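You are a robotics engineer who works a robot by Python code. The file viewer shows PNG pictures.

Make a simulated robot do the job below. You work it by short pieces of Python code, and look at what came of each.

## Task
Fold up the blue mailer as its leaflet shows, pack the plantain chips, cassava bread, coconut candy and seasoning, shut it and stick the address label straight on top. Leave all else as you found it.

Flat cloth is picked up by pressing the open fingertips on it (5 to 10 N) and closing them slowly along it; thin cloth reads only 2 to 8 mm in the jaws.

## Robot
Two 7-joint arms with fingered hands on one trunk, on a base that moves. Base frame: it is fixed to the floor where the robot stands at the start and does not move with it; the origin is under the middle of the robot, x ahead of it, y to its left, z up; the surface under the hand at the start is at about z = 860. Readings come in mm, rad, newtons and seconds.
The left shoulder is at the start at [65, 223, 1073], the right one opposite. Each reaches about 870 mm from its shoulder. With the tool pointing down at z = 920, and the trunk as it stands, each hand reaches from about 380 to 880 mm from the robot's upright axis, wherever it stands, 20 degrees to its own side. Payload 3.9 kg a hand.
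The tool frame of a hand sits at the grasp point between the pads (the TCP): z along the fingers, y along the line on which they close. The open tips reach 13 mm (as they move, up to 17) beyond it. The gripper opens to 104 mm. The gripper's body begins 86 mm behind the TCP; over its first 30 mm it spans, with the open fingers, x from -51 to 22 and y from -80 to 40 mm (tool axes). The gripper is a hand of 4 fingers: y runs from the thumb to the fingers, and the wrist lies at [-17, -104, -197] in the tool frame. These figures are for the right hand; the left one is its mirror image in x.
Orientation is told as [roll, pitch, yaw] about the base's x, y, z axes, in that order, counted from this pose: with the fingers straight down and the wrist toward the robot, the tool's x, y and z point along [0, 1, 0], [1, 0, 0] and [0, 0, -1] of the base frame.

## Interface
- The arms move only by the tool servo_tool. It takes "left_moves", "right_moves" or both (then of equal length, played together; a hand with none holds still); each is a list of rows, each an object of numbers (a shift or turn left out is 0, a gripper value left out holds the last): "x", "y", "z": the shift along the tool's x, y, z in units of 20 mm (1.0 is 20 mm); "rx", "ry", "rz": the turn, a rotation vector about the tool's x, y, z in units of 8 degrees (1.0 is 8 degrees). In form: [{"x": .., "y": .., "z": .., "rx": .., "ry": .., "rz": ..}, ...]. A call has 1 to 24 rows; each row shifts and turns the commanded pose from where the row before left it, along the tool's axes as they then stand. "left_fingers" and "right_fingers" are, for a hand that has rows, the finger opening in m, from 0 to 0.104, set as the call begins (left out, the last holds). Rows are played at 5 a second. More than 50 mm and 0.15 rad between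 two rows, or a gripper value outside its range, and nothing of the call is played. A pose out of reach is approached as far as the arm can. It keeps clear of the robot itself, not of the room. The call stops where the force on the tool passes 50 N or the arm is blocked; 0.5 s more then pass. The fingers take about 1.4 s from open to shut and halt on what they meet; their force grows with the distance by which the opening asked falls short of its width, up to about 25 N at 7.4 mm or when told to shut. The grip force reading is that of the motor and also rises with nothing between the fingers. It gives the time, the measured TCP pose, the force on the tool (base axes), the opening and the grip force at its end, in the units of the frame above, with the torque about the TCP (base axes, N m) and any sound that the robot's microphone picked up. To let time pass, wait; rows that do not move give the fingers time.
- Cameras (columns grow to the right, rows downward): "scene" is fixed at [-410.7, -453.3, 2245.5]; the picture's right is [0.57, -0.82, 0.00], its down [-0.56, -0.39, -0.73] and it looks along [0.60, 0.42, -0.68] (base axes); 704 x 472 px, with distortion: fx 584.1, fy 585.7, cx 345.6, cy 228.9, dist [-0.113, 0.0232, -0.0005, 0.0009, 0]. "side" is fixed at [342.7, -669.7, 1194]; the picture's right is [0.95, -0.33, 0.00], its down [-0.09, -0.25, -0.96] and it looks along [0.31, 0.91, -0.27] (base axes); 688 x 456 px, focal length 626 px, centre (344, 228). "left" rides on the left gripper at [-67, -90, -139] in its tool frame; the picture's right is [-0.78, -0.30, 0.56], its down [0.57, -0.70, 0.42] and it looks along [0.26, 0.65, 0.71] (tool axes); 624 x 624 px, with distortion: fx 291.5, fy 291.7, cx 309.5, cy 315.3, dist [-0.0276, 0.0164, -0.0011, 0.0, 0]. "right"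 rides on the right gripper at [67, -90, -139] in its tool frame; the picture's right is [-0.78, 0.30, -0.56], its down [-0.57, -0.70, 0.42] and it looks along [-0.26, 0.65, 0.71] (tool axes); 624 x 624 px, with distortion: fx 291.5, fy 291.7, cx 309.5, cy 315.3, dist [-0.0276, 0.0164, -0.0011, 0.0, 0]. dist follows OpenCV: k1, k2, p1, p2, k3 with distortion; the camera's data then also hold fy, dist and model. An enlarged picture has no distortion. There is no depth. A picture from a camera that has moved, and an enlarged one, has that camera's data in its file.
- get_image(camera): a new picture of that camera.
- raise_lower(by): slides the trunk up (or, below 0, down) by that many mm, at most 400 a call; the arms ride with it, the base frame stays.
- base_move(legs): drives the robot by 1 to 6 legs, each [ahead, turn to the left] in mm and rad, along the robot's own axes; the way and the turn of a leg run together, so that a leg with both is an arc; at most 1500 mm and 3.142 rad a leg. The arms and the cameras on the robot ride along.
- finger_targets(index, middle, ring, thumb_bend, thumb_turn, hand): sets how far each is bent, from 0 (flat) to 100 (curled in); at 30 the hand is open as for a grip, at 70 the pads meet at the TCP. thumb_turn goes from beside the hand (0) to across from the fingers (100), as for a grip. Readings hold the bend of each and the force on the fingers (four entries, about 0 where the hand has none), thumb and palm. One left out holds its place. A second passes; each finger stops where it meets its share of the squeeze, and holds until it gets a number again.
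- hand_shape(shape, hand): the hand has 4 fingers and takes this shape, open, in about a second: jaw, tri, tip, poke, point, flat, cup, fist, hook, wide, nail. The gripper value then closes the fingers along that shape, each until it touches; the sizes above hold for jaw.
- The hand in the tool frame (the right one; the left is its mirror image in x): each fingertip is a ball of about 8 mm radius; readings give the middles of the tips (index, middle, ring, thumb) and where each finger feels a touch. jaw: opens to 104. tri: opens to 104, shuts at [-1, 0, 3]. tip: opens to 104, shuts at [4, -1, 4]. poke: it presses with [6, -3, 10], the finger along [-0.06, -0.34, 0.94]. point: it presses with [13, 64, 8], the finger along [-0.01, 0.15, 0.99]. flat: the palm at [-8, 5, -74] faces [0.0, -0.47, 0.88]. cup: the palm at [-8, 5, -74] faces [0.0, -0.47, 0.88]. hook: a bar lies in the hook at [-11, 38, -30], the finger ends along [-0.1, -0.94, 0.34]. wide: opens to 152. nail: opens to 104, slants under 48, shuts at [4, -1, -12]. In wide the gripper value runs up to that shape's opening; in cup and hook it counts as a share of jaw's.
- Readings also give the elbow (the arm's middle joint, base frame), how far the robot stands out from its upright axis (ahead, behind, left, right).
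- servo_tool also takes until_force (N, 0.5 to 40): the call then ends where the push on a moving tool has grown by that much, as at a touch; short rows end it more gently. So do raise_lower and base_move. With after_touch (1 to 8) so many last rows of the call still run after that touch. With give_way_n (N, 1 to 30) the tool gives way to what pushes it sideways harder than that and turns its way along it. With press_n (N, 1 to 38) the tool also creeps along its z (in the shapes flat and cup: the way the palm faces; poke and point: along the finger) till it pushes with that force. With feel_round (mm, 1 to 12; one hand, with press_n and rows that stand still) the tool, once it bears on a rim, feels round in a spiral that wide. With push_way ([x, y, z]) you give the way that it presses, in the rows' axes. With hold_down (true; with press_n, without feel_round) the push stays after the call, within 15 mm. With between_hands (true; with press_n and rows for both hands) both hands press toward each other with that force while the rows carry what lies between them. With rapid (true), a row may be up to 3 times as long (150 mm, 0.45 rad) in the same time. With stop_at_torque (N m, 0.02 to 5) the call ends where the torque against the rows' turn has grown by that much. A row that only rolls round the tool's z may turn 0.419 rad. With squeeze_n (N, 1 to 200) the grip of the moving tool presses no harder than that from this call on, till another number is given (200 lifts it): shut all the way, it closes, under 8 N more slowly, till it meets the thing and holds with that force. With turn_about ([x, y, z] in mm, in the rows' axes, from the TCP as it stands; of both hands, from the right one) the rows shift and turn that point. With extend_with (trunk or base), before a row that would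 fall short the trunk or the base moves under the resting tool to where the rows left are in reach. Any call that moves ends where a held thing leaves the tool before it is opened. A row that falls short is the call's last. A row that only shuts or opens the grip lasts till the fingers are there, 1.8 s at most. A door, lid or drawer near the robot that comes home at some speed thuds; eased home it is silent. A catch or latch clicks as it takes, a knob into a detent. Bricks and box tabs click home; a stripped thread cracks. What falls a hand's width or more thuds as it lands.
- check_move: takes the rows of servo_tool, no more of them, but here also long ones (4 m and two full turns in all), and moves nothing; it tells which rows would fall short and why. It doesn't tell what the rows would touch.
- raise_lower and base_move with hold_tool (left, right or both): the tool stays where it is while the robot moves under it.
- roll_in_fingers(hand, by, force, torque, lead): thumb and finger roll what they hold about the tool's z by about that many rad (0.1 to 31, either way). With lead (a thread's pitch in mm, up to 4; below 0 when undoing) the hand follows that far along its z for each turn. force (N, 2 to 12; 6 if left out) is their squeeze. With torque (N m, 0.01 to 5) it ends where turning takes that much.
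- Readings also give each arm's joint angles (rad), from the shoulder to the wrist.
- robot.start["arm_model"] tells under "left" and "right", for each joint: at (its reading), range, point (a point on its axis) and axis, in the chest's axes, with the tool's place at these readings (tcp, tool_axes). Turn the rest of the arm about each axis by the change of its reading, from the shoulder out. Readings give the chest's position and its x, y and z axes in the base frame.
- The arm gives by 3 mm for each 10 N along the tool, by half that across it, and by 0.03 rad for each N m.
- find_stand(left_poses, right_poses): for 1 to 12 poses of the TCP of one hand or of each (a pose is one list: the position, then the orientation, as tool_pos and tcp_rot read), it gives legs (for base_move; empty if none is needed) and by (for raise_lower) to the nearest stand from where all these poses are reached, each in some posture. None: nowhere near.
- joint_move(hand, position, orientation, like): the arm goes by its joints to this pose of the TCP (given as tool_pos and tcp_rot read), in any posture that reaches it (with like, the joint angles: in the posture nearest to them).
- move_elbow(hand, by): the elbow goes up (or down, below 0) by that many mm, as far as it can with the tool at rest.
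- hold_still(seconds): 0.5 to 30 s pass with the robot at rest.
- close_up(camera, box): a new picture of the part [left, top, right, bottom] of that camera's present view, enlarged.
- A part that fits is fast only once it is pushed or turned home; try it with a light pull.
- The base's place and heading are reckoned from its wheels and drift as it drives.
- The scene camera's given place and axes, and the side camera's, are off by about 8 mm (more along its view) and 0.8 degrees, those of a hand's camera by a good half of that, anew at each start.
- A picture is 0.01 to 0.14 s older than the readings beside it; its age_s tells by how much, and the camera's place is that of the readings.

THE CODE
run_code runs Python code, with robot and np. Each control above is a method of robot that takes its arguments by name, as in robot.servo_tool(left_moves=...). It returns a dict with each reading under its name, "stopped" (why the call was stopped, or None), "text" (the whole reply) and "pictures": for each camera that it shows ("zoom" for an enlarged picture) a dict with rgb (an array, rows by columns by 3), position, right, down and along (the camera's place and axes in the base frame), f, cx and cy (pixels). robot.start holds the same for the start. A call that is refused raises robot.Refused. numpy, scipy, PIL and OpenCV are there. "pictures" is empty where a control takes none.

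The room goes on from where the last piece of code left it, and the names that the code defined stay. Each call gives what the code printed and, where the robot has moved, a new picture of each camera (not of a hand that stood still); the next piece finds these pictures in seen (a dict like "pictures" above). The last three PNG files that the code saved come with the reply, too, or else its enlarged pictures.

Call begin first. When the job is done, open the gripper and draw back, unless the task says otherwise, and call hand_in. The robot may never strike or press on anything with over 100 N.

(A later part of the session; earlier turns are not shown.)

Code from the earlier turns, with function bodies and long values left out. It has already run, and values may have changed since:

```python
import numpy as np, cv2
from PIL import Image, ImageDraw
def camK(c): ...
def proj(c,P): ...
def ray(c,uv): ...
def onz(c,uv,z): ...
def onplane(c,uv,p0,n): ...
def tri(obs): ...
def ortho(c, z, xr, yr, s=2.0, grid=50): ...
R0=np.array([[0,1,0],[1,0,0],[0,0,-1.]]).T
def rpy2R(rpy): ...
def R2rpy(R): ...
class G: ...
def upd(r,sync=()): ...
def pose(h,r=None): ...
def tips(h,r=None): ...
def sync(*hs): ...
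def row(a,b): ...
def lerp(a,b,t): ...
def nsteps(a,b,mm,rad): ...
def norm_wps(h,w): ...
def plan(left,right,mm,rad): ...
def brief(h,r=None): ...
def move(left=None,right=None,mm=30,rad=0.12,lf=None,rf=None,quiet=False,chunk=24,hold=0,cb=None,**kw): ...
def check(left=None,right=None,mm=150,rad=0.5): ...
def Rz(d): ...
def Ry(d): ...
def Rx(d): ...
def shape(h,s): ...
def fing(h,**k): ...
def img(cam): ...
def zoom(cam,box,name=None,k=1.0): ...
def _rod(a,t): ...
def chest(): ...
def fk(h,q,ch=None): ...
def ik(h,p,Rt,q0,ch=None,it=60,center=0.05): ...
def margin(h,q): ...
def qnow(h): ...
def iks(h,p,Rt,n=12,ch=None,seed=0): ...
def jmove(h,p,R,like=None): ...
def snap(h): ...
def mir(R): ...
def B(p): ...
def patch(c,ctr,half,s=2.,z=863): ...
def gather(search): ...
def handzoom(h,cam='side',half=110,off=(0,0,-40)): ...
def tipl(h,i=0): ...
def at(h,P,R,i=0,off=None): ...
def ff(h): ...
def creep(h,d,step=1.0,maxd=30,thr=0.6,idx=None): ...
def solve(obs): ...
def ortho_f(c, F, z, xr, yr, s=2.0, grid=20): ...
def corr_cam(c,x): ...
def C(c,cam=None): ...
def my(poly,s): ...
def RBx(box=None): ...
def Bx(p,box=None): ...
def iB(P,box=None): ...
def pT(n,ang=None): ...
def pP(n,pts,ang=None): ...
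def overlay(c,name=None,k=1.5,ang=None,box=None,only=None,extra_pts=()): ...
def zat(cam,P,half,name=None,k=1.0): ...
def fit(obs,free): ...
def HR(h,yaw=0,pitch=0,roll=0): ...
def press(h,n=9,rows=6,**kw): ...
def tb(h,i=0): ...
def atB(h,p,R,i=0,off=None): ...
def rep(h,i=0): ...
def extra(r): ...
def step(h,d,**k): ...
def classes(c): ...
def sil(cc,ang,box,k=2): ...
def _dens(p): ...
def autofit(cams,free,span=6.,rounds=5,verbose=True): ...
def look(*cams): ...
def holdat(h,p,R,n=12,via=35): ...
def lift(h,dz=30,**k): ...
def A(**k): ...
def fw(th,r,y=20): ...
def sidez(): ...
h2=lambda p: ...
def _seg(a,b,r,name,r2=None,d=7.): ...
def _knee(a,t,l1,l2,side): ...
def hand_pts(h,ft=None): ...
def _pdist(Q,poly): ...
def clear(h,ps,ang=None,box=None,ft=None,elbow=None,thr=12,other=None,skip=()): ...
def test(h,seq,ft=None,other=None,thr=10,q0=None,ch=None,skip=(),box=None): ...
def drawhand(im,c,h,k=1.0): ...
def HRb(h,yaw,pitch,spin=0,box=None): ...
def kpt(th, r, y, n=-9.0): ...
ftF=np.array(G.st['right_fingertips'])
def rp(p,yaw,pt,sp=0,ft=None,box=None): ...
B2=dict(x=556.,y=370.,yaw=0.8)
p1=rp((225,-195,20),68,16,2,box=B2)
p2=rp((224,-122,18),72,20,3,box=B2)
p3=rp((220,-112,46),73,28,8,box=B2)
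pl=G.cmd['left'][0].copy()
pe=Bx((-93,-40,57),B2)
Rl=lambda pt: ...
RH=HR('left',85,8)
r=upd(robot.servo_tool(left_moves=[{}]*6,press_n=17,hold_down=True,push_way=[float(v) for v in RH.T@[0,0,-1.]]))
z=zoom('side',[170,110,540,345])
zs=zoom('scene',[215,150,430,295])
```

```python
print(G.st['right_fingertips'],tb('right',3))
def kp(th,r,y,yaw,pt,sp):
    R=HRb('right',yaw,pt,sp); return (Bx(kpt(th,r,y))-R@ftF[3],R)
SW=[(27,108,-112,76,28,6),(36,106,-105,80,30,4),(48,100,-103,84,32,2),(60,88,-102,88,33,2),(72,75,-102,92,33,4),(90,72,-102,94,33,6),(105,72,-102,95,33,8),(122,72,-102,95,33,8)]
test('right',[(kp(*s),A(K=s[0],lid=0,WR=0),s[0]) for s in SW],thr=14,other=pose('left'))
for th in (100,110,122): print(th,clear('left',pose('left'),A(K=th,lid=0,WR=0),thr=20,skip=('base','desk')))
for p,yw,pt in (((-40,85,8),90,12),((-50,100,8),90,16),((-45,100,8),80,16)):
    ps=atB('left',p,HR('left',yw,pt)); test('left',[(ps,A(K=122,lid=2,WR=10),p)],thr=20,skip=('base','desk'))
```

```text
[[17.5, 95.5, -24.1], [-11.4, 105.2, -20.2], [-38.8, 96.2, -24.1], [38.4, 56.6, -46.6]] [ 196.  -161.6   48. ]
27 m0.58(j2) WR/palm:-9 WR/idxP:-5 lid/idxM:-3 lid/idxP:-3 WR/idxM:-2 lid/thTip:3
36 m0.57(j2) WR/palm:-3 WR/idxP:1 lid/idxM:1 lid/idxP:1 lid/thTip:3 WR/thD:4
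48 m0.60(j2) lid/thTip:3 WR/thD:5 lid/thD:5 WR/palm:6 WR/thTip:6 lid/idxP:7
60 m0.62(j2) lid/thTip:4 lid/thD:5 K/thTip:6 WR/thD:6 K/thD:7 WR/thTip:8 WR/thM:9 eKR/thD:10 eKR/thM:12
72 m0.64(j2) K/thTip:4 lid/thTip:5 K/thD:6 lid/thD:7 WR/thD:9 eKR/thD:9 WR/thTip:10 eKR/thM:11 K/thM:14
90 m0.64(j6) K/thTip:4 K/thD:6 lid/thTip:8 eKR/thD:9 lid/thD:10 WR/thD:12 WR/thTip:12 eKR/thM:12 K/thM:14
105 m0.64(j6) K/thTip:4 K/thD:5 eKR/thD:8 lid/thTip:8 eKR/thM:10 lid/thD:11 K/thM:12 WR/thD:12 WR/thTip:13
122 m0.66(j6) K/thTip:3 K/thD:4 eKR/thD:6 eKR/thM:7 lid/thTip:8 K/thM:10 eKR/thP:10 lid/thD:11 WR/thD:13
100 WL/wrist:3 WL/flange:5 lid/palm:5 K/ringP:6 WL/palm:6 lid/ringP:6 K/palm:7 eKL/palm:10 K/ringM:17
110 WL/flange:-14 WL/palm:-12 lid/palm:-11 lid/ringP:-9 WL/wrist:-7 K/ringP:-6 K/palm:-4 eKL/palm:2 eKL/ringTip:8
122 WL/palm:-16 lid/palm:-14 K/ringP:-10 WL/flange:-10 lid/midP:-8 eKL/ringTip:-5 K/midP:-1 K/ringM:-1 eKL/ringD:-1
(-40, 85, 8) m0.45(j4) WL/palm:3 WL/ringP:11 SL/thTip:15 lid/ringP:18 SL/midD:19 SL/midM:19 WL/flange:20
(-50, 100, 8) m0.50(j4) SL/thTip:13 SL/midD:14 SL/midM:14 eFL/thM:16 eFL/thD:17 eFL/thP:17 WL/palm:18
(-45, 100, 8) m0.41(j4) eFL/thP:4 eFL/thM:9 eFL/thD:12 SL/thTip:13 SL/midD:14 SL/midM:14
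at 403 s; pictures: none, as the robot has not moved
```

```python
def kpt(th,r,y,n=-6.5):
    t=np.radians(th); return np.array([81+r*np.cos(t)-n*np.sin(t),y,1.5+r*np.sin(t)+n*np.cos(t)])
move(right=kp(24,112,-135,74,28,7),mm=7,quiet=True); rep('right',3)
for s in SW[:6]+[(96,72,-102,94,33,6)]:
    move(right=kp(*s),mm=7,quiet=True); print(s[0],end=' '); rep('right',3)
    if ff('right').max()>9 or ff('left')[5]>1: break
upd(robot.hold_still(seconds=5)); rep('right',3); rep('left')
G.ang.update(K=s[0]-3,lid=2,WR=8)
z=zoom('side',[170,60,500,345]); zs=zoom('scene',[215,150,430,295])
autofit([z,zs]+look('left'),['x','y','yaw','K','lid','WR'],3)
Image.fromarray(np.hstack([overlay(z,k=1),np.array(overlay(zs,k=1))[:456]])).save('a.png')
```

```text
r tip [185.7, -134.6, 40.2] ff [0.0, 0.0, 0.1, 0.1, 3.7, 0.1] F [2.1, -1.4, -2.9] [None, None, None, [49.6, 63.0, -45.9]]
27 r tip [179.4, -109.9, 41.8] ff [0.0, 0.0, 0.0, 0.1, 3.4, 0.0] F [2.0, -1.3, -3.0] [None, None, None, [48.2, 57.8, -52.8]]
36 r tip [168.7, -105.3, 57.0] ff [0.0, 0.0, 0.0, 0.0, 3.5, 0.0] F [2.9, -1.6, -2.7] [None, None, None, [49.6, 55.7, -50.9]]
48 r tip [156.1, -103.3, 68.6] ff [0.0, 0.0, 0.1, 0.0, 3.8, 0.0] F [3.6, -0.3, -1.5] [None, None, None, [47.9, 55.5, -51.2]]
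60 r tip [131.6, -99.9, 74.0] ff [0.0, 0.0, 0.0, 0.0, 3.4, 0.1] F [4.1, 1.8, 0.2] [None, None, None, [48.5, 60.4, -49.9]]
72 r tip [121.7, -99.8, 72.7] ff [0.1, 0.1, 0.0, 0.1, 3.2, 0.0] F [3.2, -1.2, -0.7] [None, None, None, [39.9, 59.3, -51.0]]
90 r tip [98.6, -99.4, 73.4] ff [0.0, 0.1, 0.0, 0.0, 3.4, 0.1] F [3.3, 0.1, 0.2] [None, None, None, [39.5, 59.5, -50.0]]
96 r tip [85.9, -99.5, 74.3] ff [0.1, 0.1, 0.1, 0.0, 3.4, 0.1] F [3.0, 2.2, 0.4] [None, None, None, [44.8, 56.5, -45.6]]
r tip [86.9, -100.0, 72.6] ff [0.0, 0.0, 0.0, 0.1, 2.0, 0.1] F [2.3, -0.1, -0.3] [None, None, None, [41.0, 57.5, -47.3]]
l tip [8.6, 43.9, 8.9] ff [16.8, 0.1, 0.0, 0.1, 0.0, 0.0] F [-0.8, 0.5, 16.7] [[-13.7, 63.1, 4.9], None, None, None]
fit {'x': 542.4, 'y': 378.2, 'yaw': 1.0, 'K': 91.7, 'lid': -2.9, 'WR': 6.1}
at 418 s; pictures: scene, right, side, a.png
```

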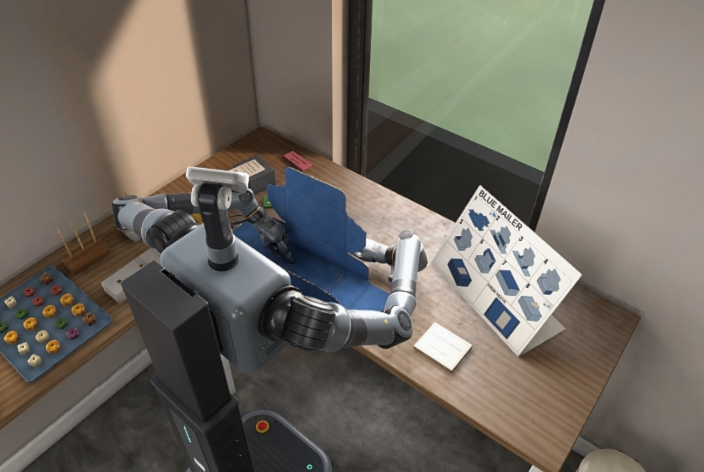

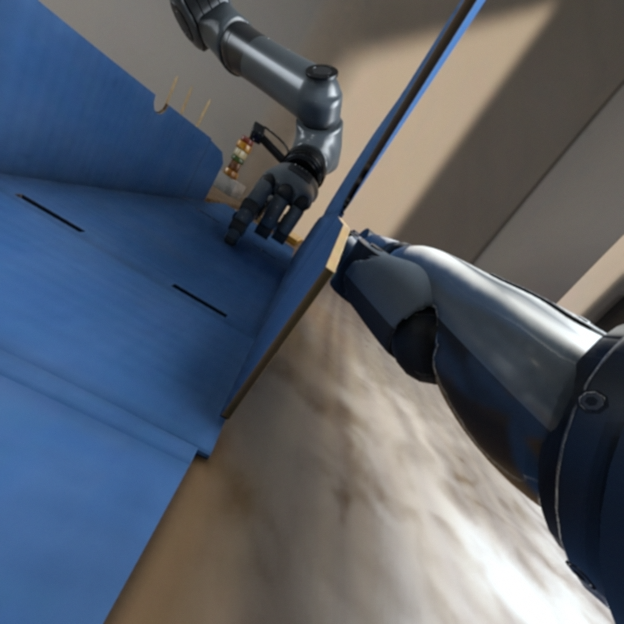

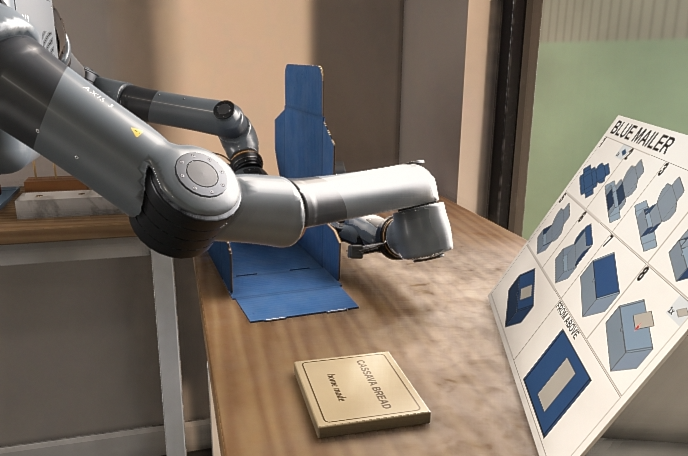

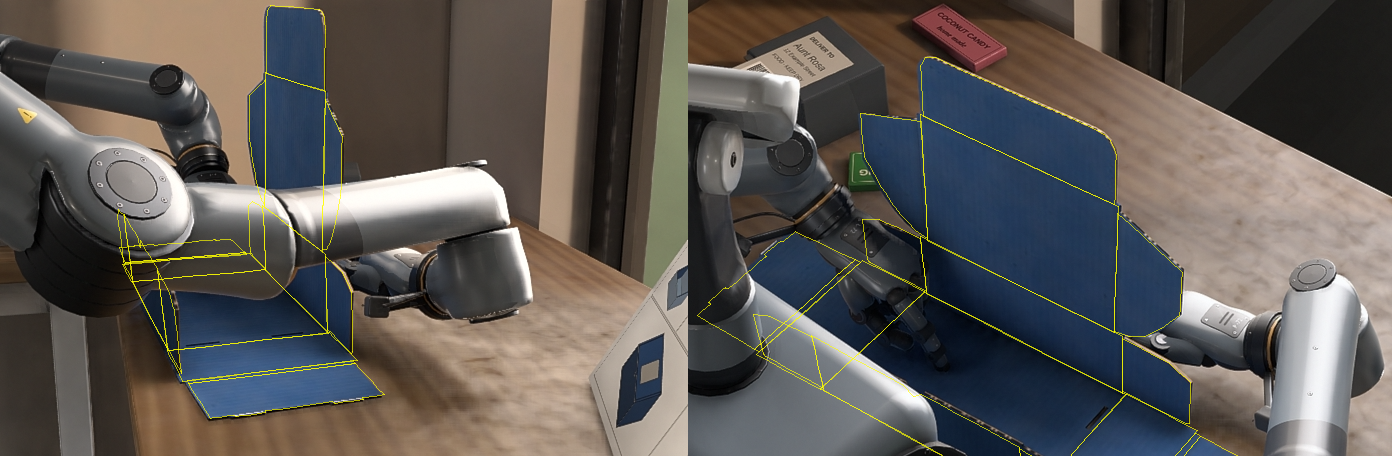

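```python
G.ang.update(K=89.5,lid=0)
move(right=[kp(82,72,-102,94,33,6),kp(70,74,-102,92,33,4)],mm=7,quiet=True); rep('right',3)
lift('left',18)
RH=HR('left',90,14)
move(left=atB('left',(-20,70,30),HR('left',88,10)),quiet=True)
holdat('left',(-44,88),RH,21,via=28)
G.ang['K']=66; autofit([zoom('side',[170,60,500,345]),zoom('scene',[215,150,430,295])]+look('left'),['x','y','yaw','K'],2)
for th in (85,100,112,122):
    move(right=kp(th,72,-100,95,33,8),mm=6,quiet=True); print(th,end=' '); rep('right',3); print('   L',ff('left').tolist())
G.ang['K']=118
z=zoom('side',[120,60,450,345]); zs=zoom('scene',[200,150,415,295])
autofit([z,zs]+look('left'),['x','y','yaw','K','lid'],3)
Image.fromarray(np.hstack([overlay(z,k=1),np.array(overlay(zs,k=1))[:456]])).save('a.png')
```

```text
r tip [117.8, -99.7, 67.3] ff [0.0, 0.0, 0.0, 0.0, 0.5, 0.0] F [0.6, 0.2, 0.0] [None, None, None, [44.2, 65.3, -48.4]]
l tip [-43.3, 87.7, 7.5] ff [22.7, 0.0, 0.0, 0.0, 0.0, 0.0] F [-1.6, 4.3, 22.9] [[-12.4, 62.6, 3.8], None, None, None]
fit {'x': 526.1, 'y': 380.0, 'yaw': -1.8, 'K': 61.5}
85 r tip [95.0, -99.5, 71.2] ff [0.1, 0.0, 0.0, 0.0, 2.3, 0.0] F [2.1, 0.8, 0.4] [None, None, None, [49.6, 60.2, -46.6]]
   L [21.9, 0.0, 0.1, 0.0, 0.0, 0.0]
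100 r tip [77.3, -99.9, 71.7] ff [0.1, 0.1, 0.0, 0.0, 2.8, 0.1] F [2.6, 0.7, 1.0] [None, None, None, [48.6, 58.4, -38.5]]
   L [22.5, 0.0, 0.0, 0.0, 0.0, 0.1]
112 r tip [63.1, -100.0, 68.7] ff [0.1, 0.0, 0.0, 0.1, 2.9, 0.1] F [3.7, 0.8, 0.6] [None, None, None, [47.2, 58.6, -38.8]]
   L [21.3, 0.1, 0.0, 0.0, 0.0, 0.0]
122 r tip [51.8, -100.3, 63.8] ff [0.1, 0.0, 0.0, 0.0, 3.5, 0.0] F [3.9, 0.6, 1.2] [None, None, None, [48.3, 51.2, -41.8]]
   L [20.7, 0.0, 0.0, 0.1, 0.1, 0.0]
fit {'x': 526.1, 'y': 380.8, 'yaw': -2.5, 'K': 124.4, 'lid': 1.1}
at 432 s; pictures: scene, right, left, side, a.png
```

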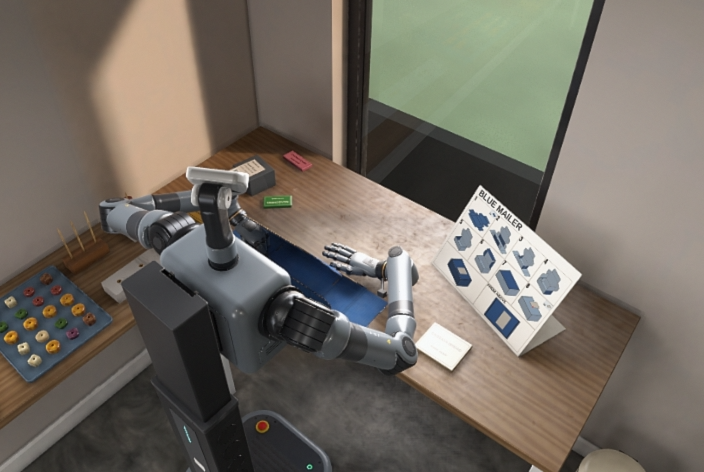

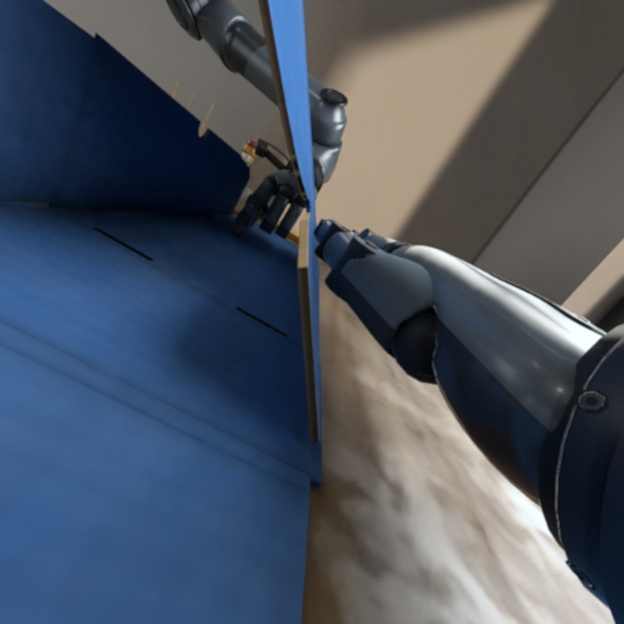

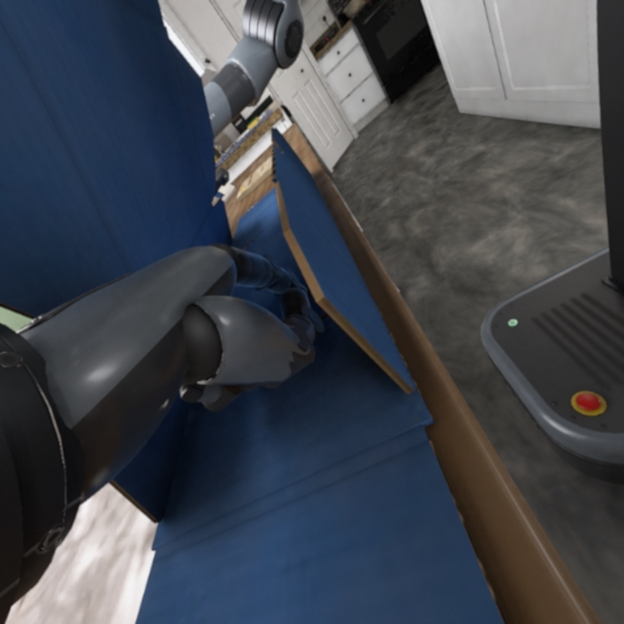

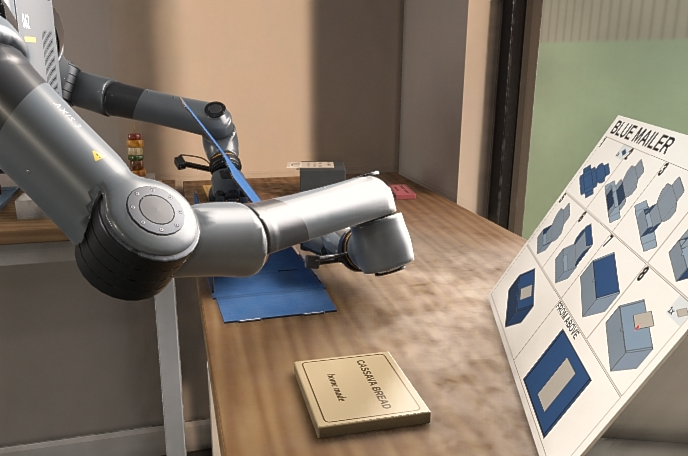

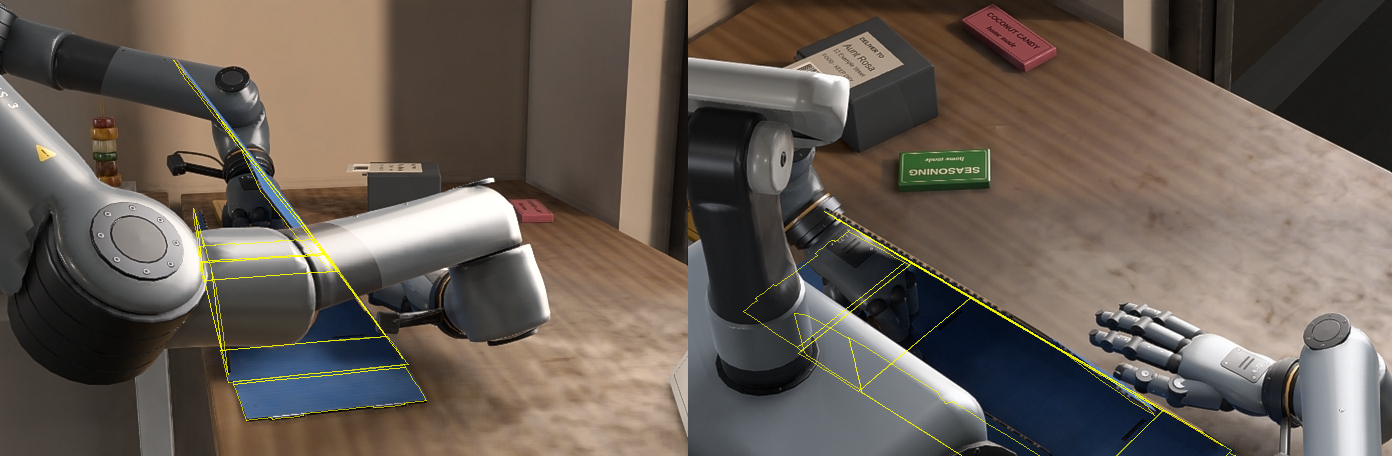

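```python
upd(robot.hold_still(seconds=20)); rep('right',3)
move(right=[kp(th,72,-100,95,33,8) for th in (110,96,82,68)],mm=6,quiet=True); rep('right',3)
move(right=(G.cmd['right'][0]+[10,-40,20],None),quiet=True)
G.ang['K']=86
lift('left',15)
z=zoom('side',[120,60,450,345]); zs=zoom('scene',[200,150,415,295])
autofit([z,zs]+look('left','right'),['x','y','yaw','K','lid','F','WR'],2)
Image.fromarray(np.hstack([overlay(z,k=1),np.array(overlay(zs,k=1))[:456]])).save('a.png')
```

```text
r tip [56.3, -97.7, 64.2] ff [0.1, 0.0, 0.1, 0.0, 1.4, 0.1] F [1.0, -0.6, 1.2] [None, None, None, [42.1, 54.3, -42.0]]
r tip [113.5, -100.5, 64.6] ff [0.0, 0.0, 0.1, 0.0, 0.1, 0.0] F [0.9, -0.4, 0.8] None
fit {'x': 524.6, 'y': 381.8, 'yaw': -2.6, 'K': 97.5, 'lid': 1.1, 'F': 89.6, 'WR': 7.5}
at 457 s; pictures: scene, right, left, side, a.png
```

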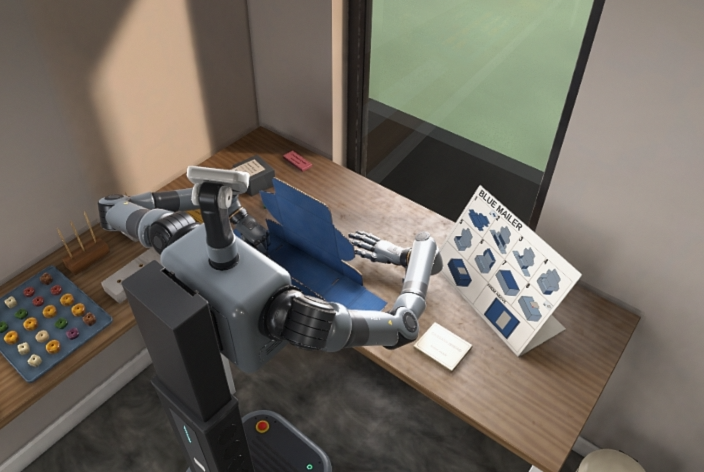

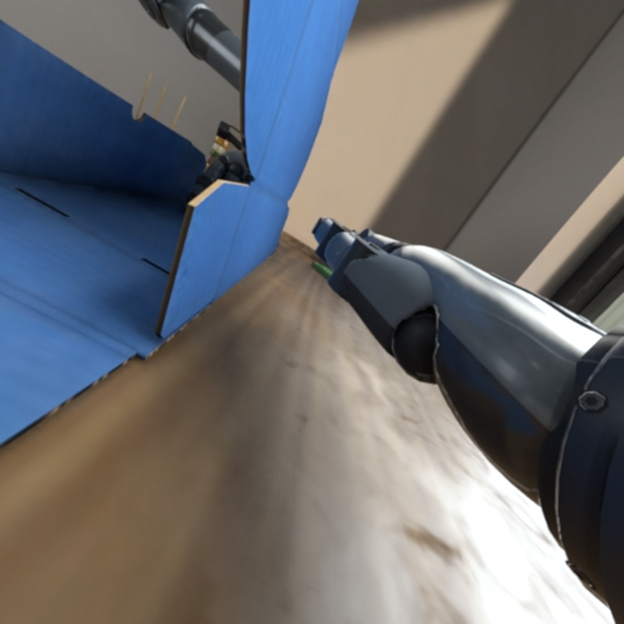

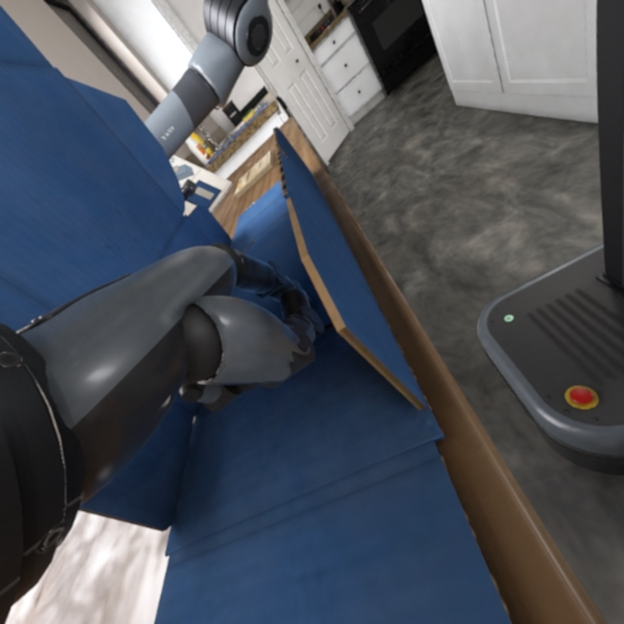

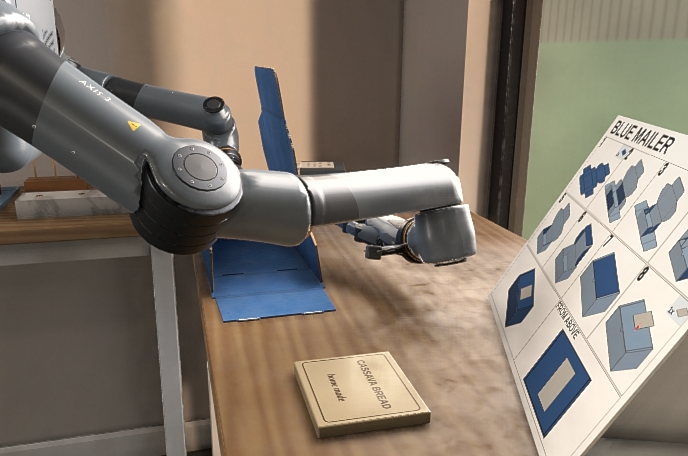

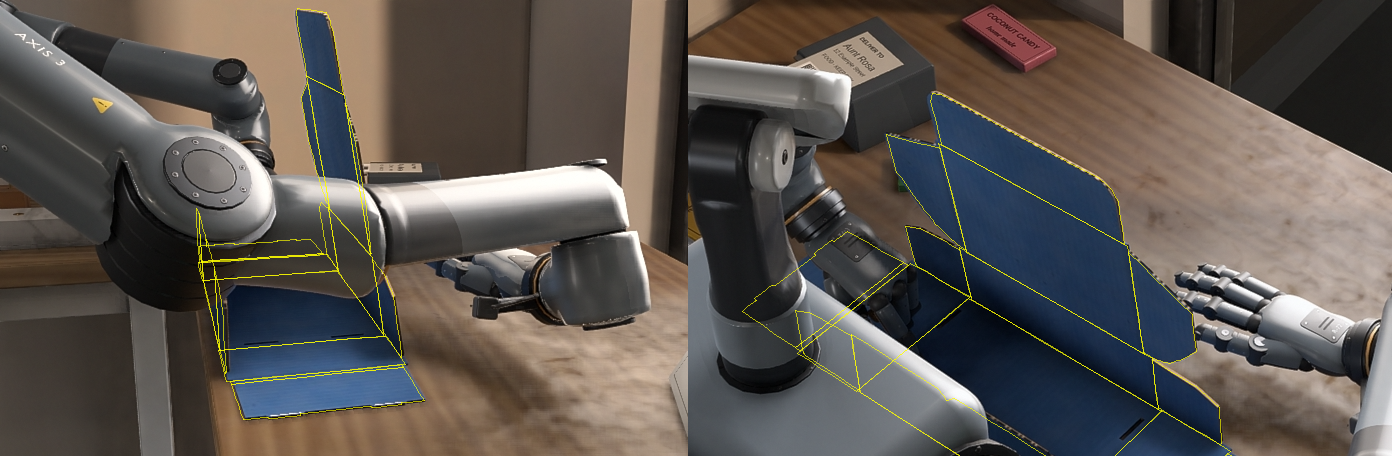

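```python
pr=G.cmd['right'][0]
wr=[rp((150,-170,100),85,25,5),rp((130,-235,130),70,15,0),rp((20,-270,150),60,10,0)]
wl=[atB('left',(-35,110,70),HR('left',90,10)),atB('left',(-30,170,130),HR('left',80,8)),atB('left',(-20,230,150),HR('left',70,8))]
test('right',[(p,A(),i) for i,p in enumerate(wr)],thr=25); test('left',[(p,A(),i) for i,p in enumerate(wl)],thr=25)
move(left=wl,right=wr,mm=15)
r=upd(robot.base_move(legs=[[-120,0]]),('left','right')); print(r['stopped'],r['robot x, y, heading'],r['chest position'])
move(left=(Bx((-120,230,200)),HR('left',25,0)),right=(Bx((-120,-230,200)),HR('right',25,0)))
def fixz(): return [zoom('side',[120,50,450,345]),zoom('scene',[195,150,415,320])]
ZZ=fixz(); autofit(ZZ,['x','y','yaw','K','F'],1.5); bf=dict(G.box)
autofit(look('left','right'),['x','y','yaw'],1.5)
```

```text
0 m0.71(j6) 
1 m0.58(j4) 
2 m0.13(j4) 
0 m0.38(j4) 
1 m0.38(j4) 
2 m0.47(j4) 
L p=[509.8, 662.3, 1001.4] err=[-0.5, -4.3, -4.2] rerr=2.3 F=[0.6, 0.0, 0.2] w=0.0 ff=[0.0, 0.1, 0.0, 0.0, 0.0, 0.0] elb=[136.0, 775.0, 1195.0]
R p=[498.5, 25.5, 967.4] err=[0.0, -0.5, -2.3] rerr=0.2 F=[-0.3, -0.1, 0.2] w=0.0 ff=[0.0, 0.0, 0.0, 0.0, 0.0, 0.0] elb=[163.0, -225.0, 1318.0]
None [-6.2, 285.4, -0.094] [-8.5, 288.4, 1227.4]
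  >> ['right hand out of reach, approached as far as the arm can: row 4 (row 4: joint 2, 4, 5 at its end (1 is at the shoulder); short by 21.0 mm and 0.087 rad)']
  STOP: None
L p=[405.6, 643.3, 1034.8] err=[0.0, 0.0, 0.0] rerr=0.0 F=[0.5, 0.6, 0.4] w=0.0 ff=[0.0, 0.2, 0.1, 0.0, 0.1, 0.0] elb=[-9.0, 779.0, 1197.0]
R p=[384.6, 88.1, 1008.5] err=[0.0, 0.0, 0.0] rerr=0.0 F=[0.2, 0.6, 0.7] w=0.0 ff=[0.1, 0.0, 0.1, 0.0, 0.0, 0.1] elb=[101.0, -108.0, 1456.0]
fit {'x': 526.7, 'y': 384.6, 'yaw': -2.9, 'K': 97.7, 'F': 91.7}
fit {'x': 525.2, 'y': 382.2, 'yaw': -3.1}
at 466 s; pictures: scene, right, left, side, 479_zoom.png, 480_zoom.png
```

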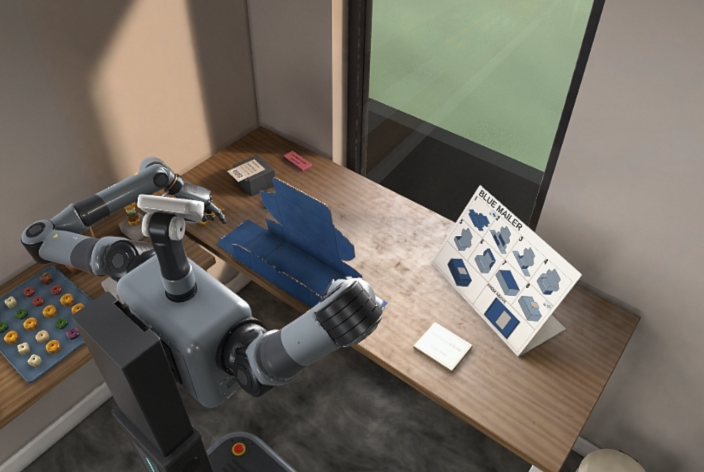

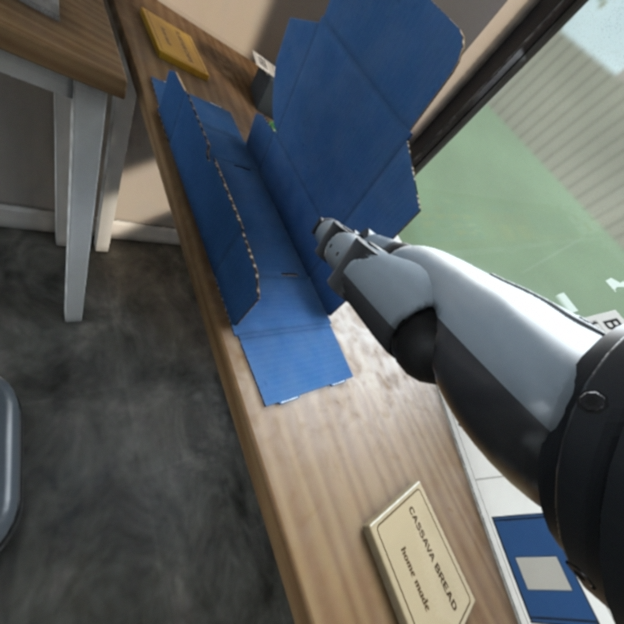

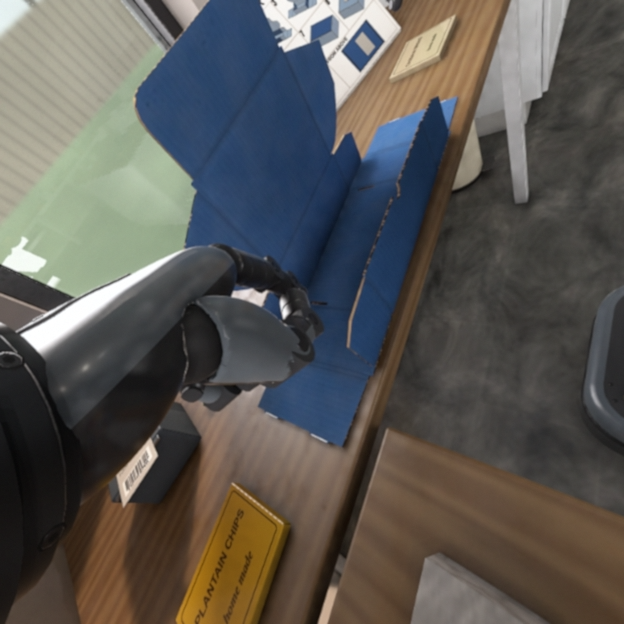

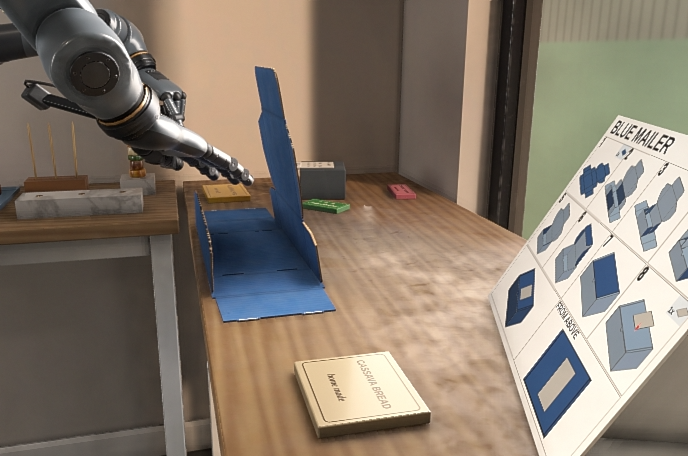

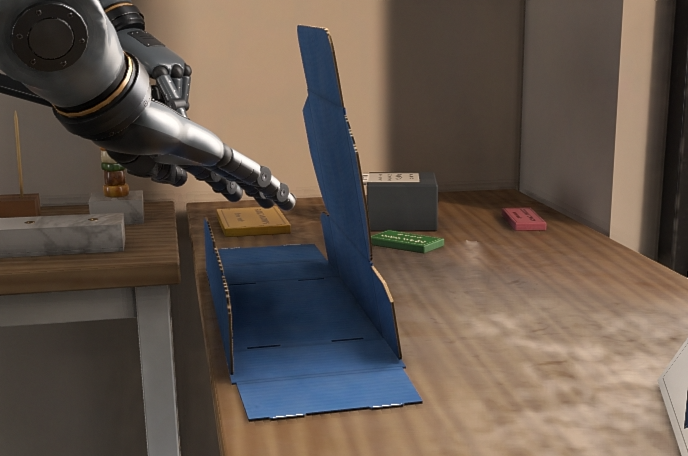

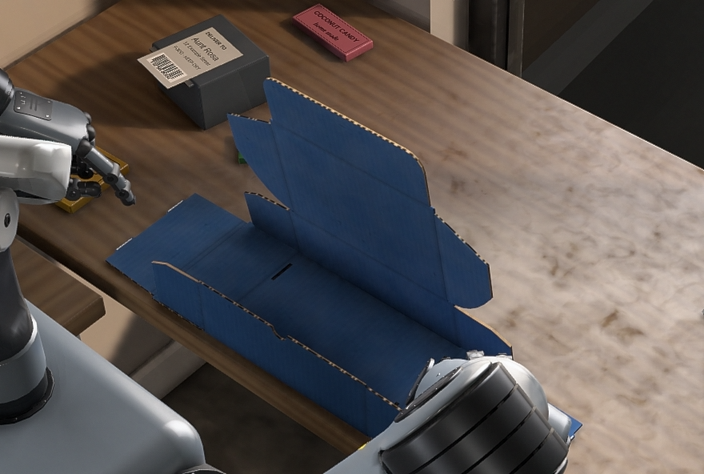

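```python
G.box.update(x=525.7,y=383.,yaw=-3.)
shape('right','point')
move(right=(Bx((-50,-290,150)),HR('right',55,8)),hold=3)
r=upd(robot.move_elbow(hand='right',by=-200),('right',)); print(r['right_elbow'],qnow('right'))
ftP=np.array(G.st['right_fingertips']); print(ftP.tolist())
def kin(th,r,y): return pP('K',(81+r,y,9.0),A(K=th))
seq=[(rp((0,-130,90),35,20),A(),'pre')]+[(rp(kin(th,62,-85),30,22),A(K=th),th) for th in (100,85,68)]
HL=atB('left',(-25,70,9),HR('left',88,8))
test('right',seq,thr=12,other=HL); test('left',[(HL,A(),'hold')],thr=15)
def ear(e,ph,rho=58,z=40,n=-9.):
    sx=-1 if e[1]=='F' else 1; s=1 if e[2]=='L' else -1
    return pP(e,(sx*(81+z),s*(121+rho),n),A(**{e:ph}))
for e,yw in (('eFR',85),('eKR',80)):
    test('right',[(rp(ear(e,ph,62 if ph<50 else 58),yw,10),A(**{e:ph,'K':88,'eFR':ph if e=='eFR' else 88}),f'{e}{ph}') for ph in (-10,0,30,60,90,120)],thr=10,other=HL)
```

```text
R p=[461.6, 95.6, 1009.1] err=[1.0, -0.4, -0.9] rerr=0.2 F=[0.2, 0.3, -0.1] w=96.0 ff=[0.0, 0.0, 0.1, 0.0, 0.0, 0.0] elb=[142.0, -148.0, 1393.0]
[128.4, -181.6, 1356.0] [-1.112  2.269  0.96   2.234  1.93  -0.293 -0.19 ]
[[13.6, 62.2, 0.0], [-11.0, -6.6, -56.4], [-29.9, -9.6, -61.7], [18.7, 30.0, -26.1]]
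pre UNREACH 124 14 
100 UNREACH 248 26 K/idxD:0 K/idxM:0 K/idxTip:0 lid/idxD:0 lid/idxM:0 WR/ringP:6 lid/idxP:8
85 UNREACH 253 27 K/idxTip:0 K/idxD:2 K/idxM:5 lid/idxD:5 lid/idxM:5
68 UNREACH 267 27 K/idxTip:0 K/idxD:5 lid/idxD:9 K/idxM:10 lid/idxM:10
hold m0.74(j6) base/idxTip:-2 desk/idxTip:2 base/idxD:8 desk/idxD:11
eFR-10 UNREACH 125 18 eFR/idxD:-1 eFR/idxM:-1 eFR/idxTip:0
eFR0 UNREACH 133 19 eFR/idxD:0 eFR/idxM:0 eFR/idxTip:0
eFR30 UNREACH 163 21 eFR/idxD:0 eFR/idxM:0 eFR/idxTip:0
eFR60 UNREACH 191 23 eFR/idxD:0 eFR/idxM:0 eFR/idxTip:0
eFR90 UNREACH 213 24 eFR/idxD:0 eFR/idxM:0 eFR/idxTip:0
eFR120 UNREACH 223 24 eFR/idxD:0 eFR/idxM:0 eFR/idxTip:0
eKR-10 UNREACH 291 30 eKR/idxM:-9 eKR/idxD:-8 eKR/idxTip:-7
eKR0 UNREACH 281 29 eKR/idxM:-9 eKR/idxD:-8 eKR/idxTip:-7
eKR30 UNREACH 254 28 eKR/idxD:-6 eKR/idxM:-6 eKR/idxTip:-6
eKR60 UNREACH 242 26 eKR/idxD:-3 eKR/idxM:-3 eKR/idxTip:-3
eKR90 UNREACH 242 26 eKR/idxD:0 eKR/idxM:0 eKR/idxTip:0
eKR120 UNREACH 257 27 eKR/idxD:3 eKR/idxM:3 eKR/idxTip:3 WR/palm:8 WR/ringP:8 eFR/thTip:8
at 469 s; pictures: scene, right, side
```

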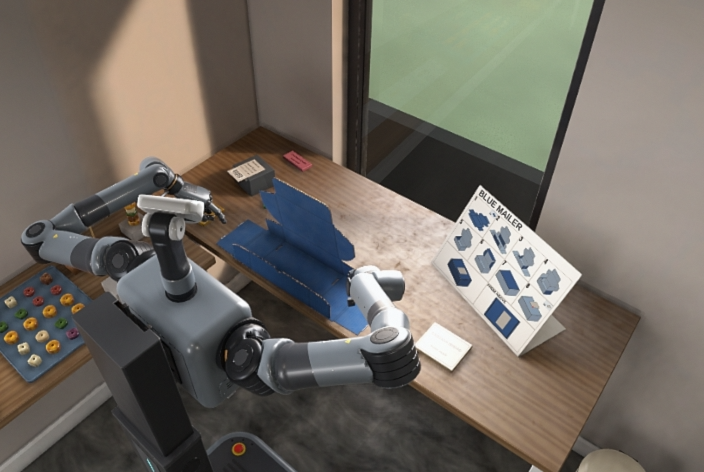

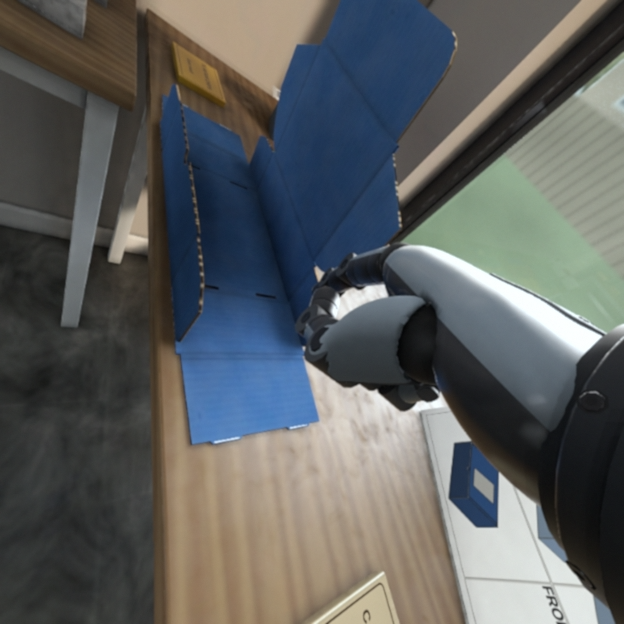

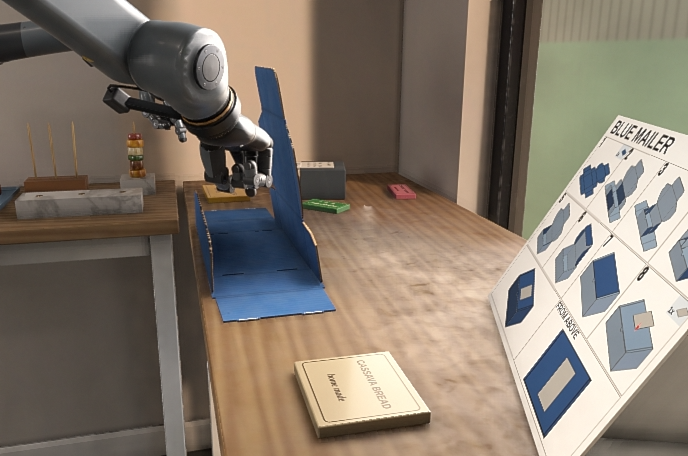

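```python
move(right=(Bx((-60,-400,230)),HR('right',45,5)))
jmove('right',Bx((-40,-400,230)),HR('right',45,5),like=[0.9,1.2,-0.9,2.1,1.2,-1.2,0.8])
test('right',seq,thr=12,other=HL)
def ear(e,ph,rho=58,z=40,n=-9.,ang=None):
    sx=-1 if e[1]=='F' else 1; s=1 if e[2]=='L' else -1
    a=dict(ang or G.ang); a[e]=ph
    return pP(e,(sx*(81+z),s*(121+rho),n),a)
for e,yw in (('eFR',85),('eKR',80)):
    test('right',[(rp(ear(e,ph,62 if ph<50 else 58,ang=A(K=88)),yw,10),A(**{e:ph,'K':88,'eFR':ph if e=='eFR' else 88}),f'{e}{ph}') for ph in (-10,0,30,60,90,120)],thr=10,other=HL)
```

```text
R p=[443.5, -13.0, 1091.7] err=[-1.3, 0.3, 1.7] rerr=0.4 F=[0.8, 0.0, -0.3] w=96.0 ff=[0.0, 0.0, 0.0, 0.0, 0.0, 0.0] elb=[29.0, -212.0, 1321.0]
R p=[464.1, -14.3, 1089.2] err=[-0.7, 0.1, -0.8] rerr=0.4 F=[-0.4, 0.4, 0.1] w=96.0 ff=[0.0, 0.0, 0.0, 0.0, 0.0, 0.0] elb=[54.0, -218.0, 1316.0] [ 0.43  1.87 -0.34  2.24  2.02 -0.73 -0.24] []
pre m0.25(j4) 
100 m0.55(j4) K/idxD:0 K/idxM:0 K/idxTip:0 lid/idxD:0 lid/idxM:0 WR/ringP:6 lid/idxP:8
85 m0.59(j4) K/idxTip:0 K/idxD:2 K/idxM:5 lid/idxD:5 lid/idxM:5
68 m0.66(j4) K/idxTip:0 K/idxD:5 lid/idxD:9 K/idxM:10 lid/idxM:10
eFR-10 m0.37(j4) eFR/idxD:-1 eFR/idxM:-1 eFR/idxTip:0
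eFR0 m0.41(j4) eFR/idxD:0 eFR/idxM:0 eFR/idxTip:0
eFR30 m0.53(j4) eFR/idxD:0 eFR/idxM:0 eFR/idxTip:0
eFR60 m0.62(j4) eFR/idxD:0 eFR/idxM:0 eFR/idxTip:0
eFR90 m0.67(j4) eFR/idxD:0 eFR/idxM:0 eFR/idxTip:0
eFR120 m0.67(j4) eFR/idxD:0 eFR/idxM:0 eFR/idxTip:0
eKR-10 m0.84(j6) eKR/idxM:-2 eKR/idxD:-1 eKR/idxTip:0
eKR0 m0.83(j6) eKR/idxM:-2 eKR/idxD:-1 eKR/idxTip:0
eKR30 m0.87(j6) eKR/idxD:0 eKR/idxM:0 eKR/idxTip:0
eKR60 m0.85(j4) eKR/idxD:0 eKR/idxM:0 eKR/idxTip:0
eKR90 m0.79(j4) eKR/idxD:0 eKR/idxM:0 eKR/idxTip:0 WR/ringP:10
eKR120 m0.82(j4) eKR/idxD:0 eKR/idxM:0 eKR/idxTip:0 WR/palm:1 WR/ringP:2
at 473 s; pictures: scene, right, side
```

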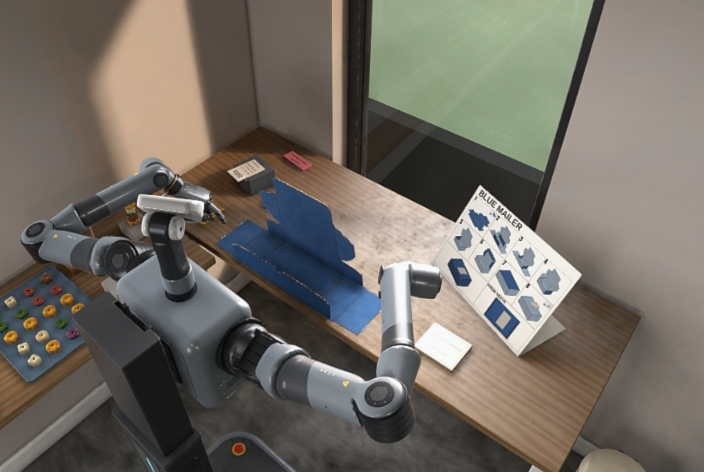

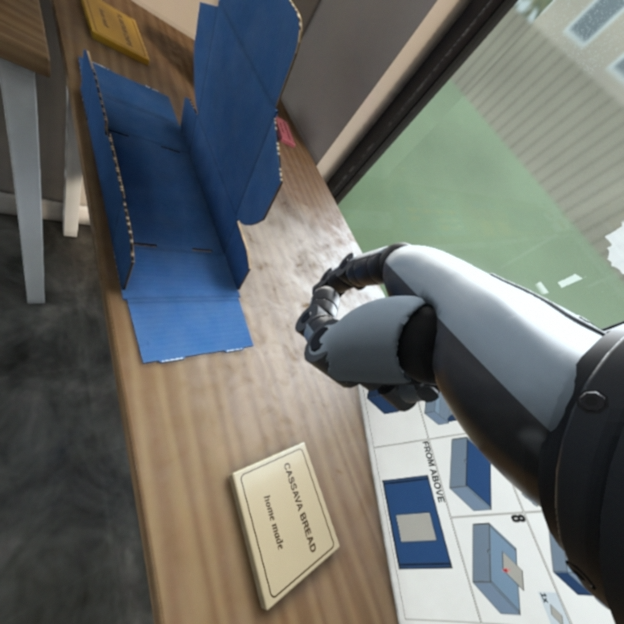

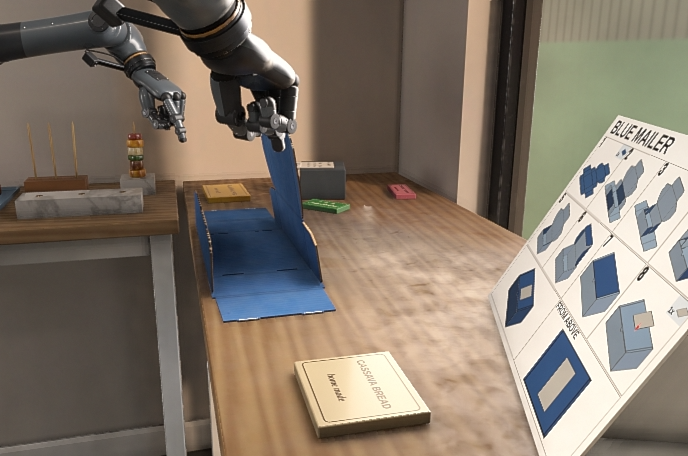

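```python
r=upd(robot.move_elbow(hand='right',by=-130),('right',)); print(r['right_elbow'],qnow('right'))
RH=HR('left',88,8)
move(left=[atB('left',(-25,150,130),HR('left',80,8)),atB('left',(-25,70,90),RH)],right=[rp((0,-260,130),55,15),rp((5,-130,90),35,20)])
holdat('left',(-25,70),RH,18,via=40)
for th in (104,92,80,68):
    move(right=rp(kin(th,62,-85),30,22),mm=7,quiet=True); print(th,end=' '); rep('right')
print(qnow('right'))
G.ang['K']=70; autofit(fixz(),['K','x','y','yaw'],2)
for k in range(2): upd(robot.hold_still(seconds=2)); rep('right')
move(right=[rp(kin(th,62,-85),30,22) for th in (85,100,110)],mm=7,quiet=True)
G.ang['K']=90; ZZ=fixz(); autofit(ZZ,['K','lid','x','y','yaw'],2); overlay(ZZ[0],'a',1)
```

```text
[63.1, -229.7, 1195.8] [ 0.157  1.436  0.066  2.241  1.684 -1.093 -0.117]
L p=[520.4, 515.2, 940.8] err=[1.6, -1.2, 0.1] rerr=0.4 F=[0.0, 0.3, -0.1] w=0.0 ff=[0.0, 0.1, 0.0, 0.0, 0.1, 0.0] elb=[206.0, 757.0, 1145.0]
R p=[482.9, 207.7, 927.8] err=[1.4, -2.7, -0.9] rerr=0.2 F=[-0.4, -0.1, 0.9] w=96.0 ff=[0.0, 0.1, 0.1, 0.0, 0.0, 0.1] elb=[83.0, -97.0, 985.0]
l tip [-22.2, 68.2, 7.5] ff [18.9, 0.0, 0.1, 0.0, 0.0, 0.1] F [-0.3, 5.8, 19.3] [[-12.9, 65.4, 2.9], None, None, None]
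104 r tip [57.8, -84.9, 57.8] ff [0.0, 0.0, 0.0, 0.0, 0.0, 0.1] F [0.6, 0.3, -0.2] None
92 r tip [70.6, -86.4, 62.6] ff [0.1, 0.0, 0.0, 0.0, 0.1, 0.0] F [0.2, 0.2, -0.1] None
80 r tip [86.1, -86.7, 62.1] ff [0.8, 0.1, 0.0, 0.0, 0.0, 0.1] F [-0.8, -0.1, 0.4] [[8.7, 69.0, 5.9], None, None, None]
68 r tip [97.8, -84.8, 61.0] ff [0.7, 0.0, 0.0, 0.0, 0.1, 0.0] F [-0.7, 0.4, 1.0] [[9.2, 69.2, 6.8], None, None, None]
[ 0.311  0.361 -0.744  1.84   0.096 -0.824  0.45 ]
fit {'K': 65.0, 'x': 526.7, 'y': 383.8, 'yaw': -2.8}
r tip [97.5, -84.9, 61.2] ff [0.7, 0.0, 0.0, 0.0, 0.1, 0.0] F [-1.0, -0.3, 0.6] [[9.0, 70.0, 5.7], None, None, None]
r tip [97.7, -85.0, 61.1] ff [0.5, 0.1, 0.0, 0.0, 0.0, 0.0] F [-1.3, 0.8, -0.8] [[9.1, 69.3, 6.1], None, None, None]
fit {'K': 72.0, 'lid': 0.5, 'x': 527.2, 'y': 383.4, 'yaw': -3.0}
at 494 s; pictures: scene, right, left, side, a.png
```

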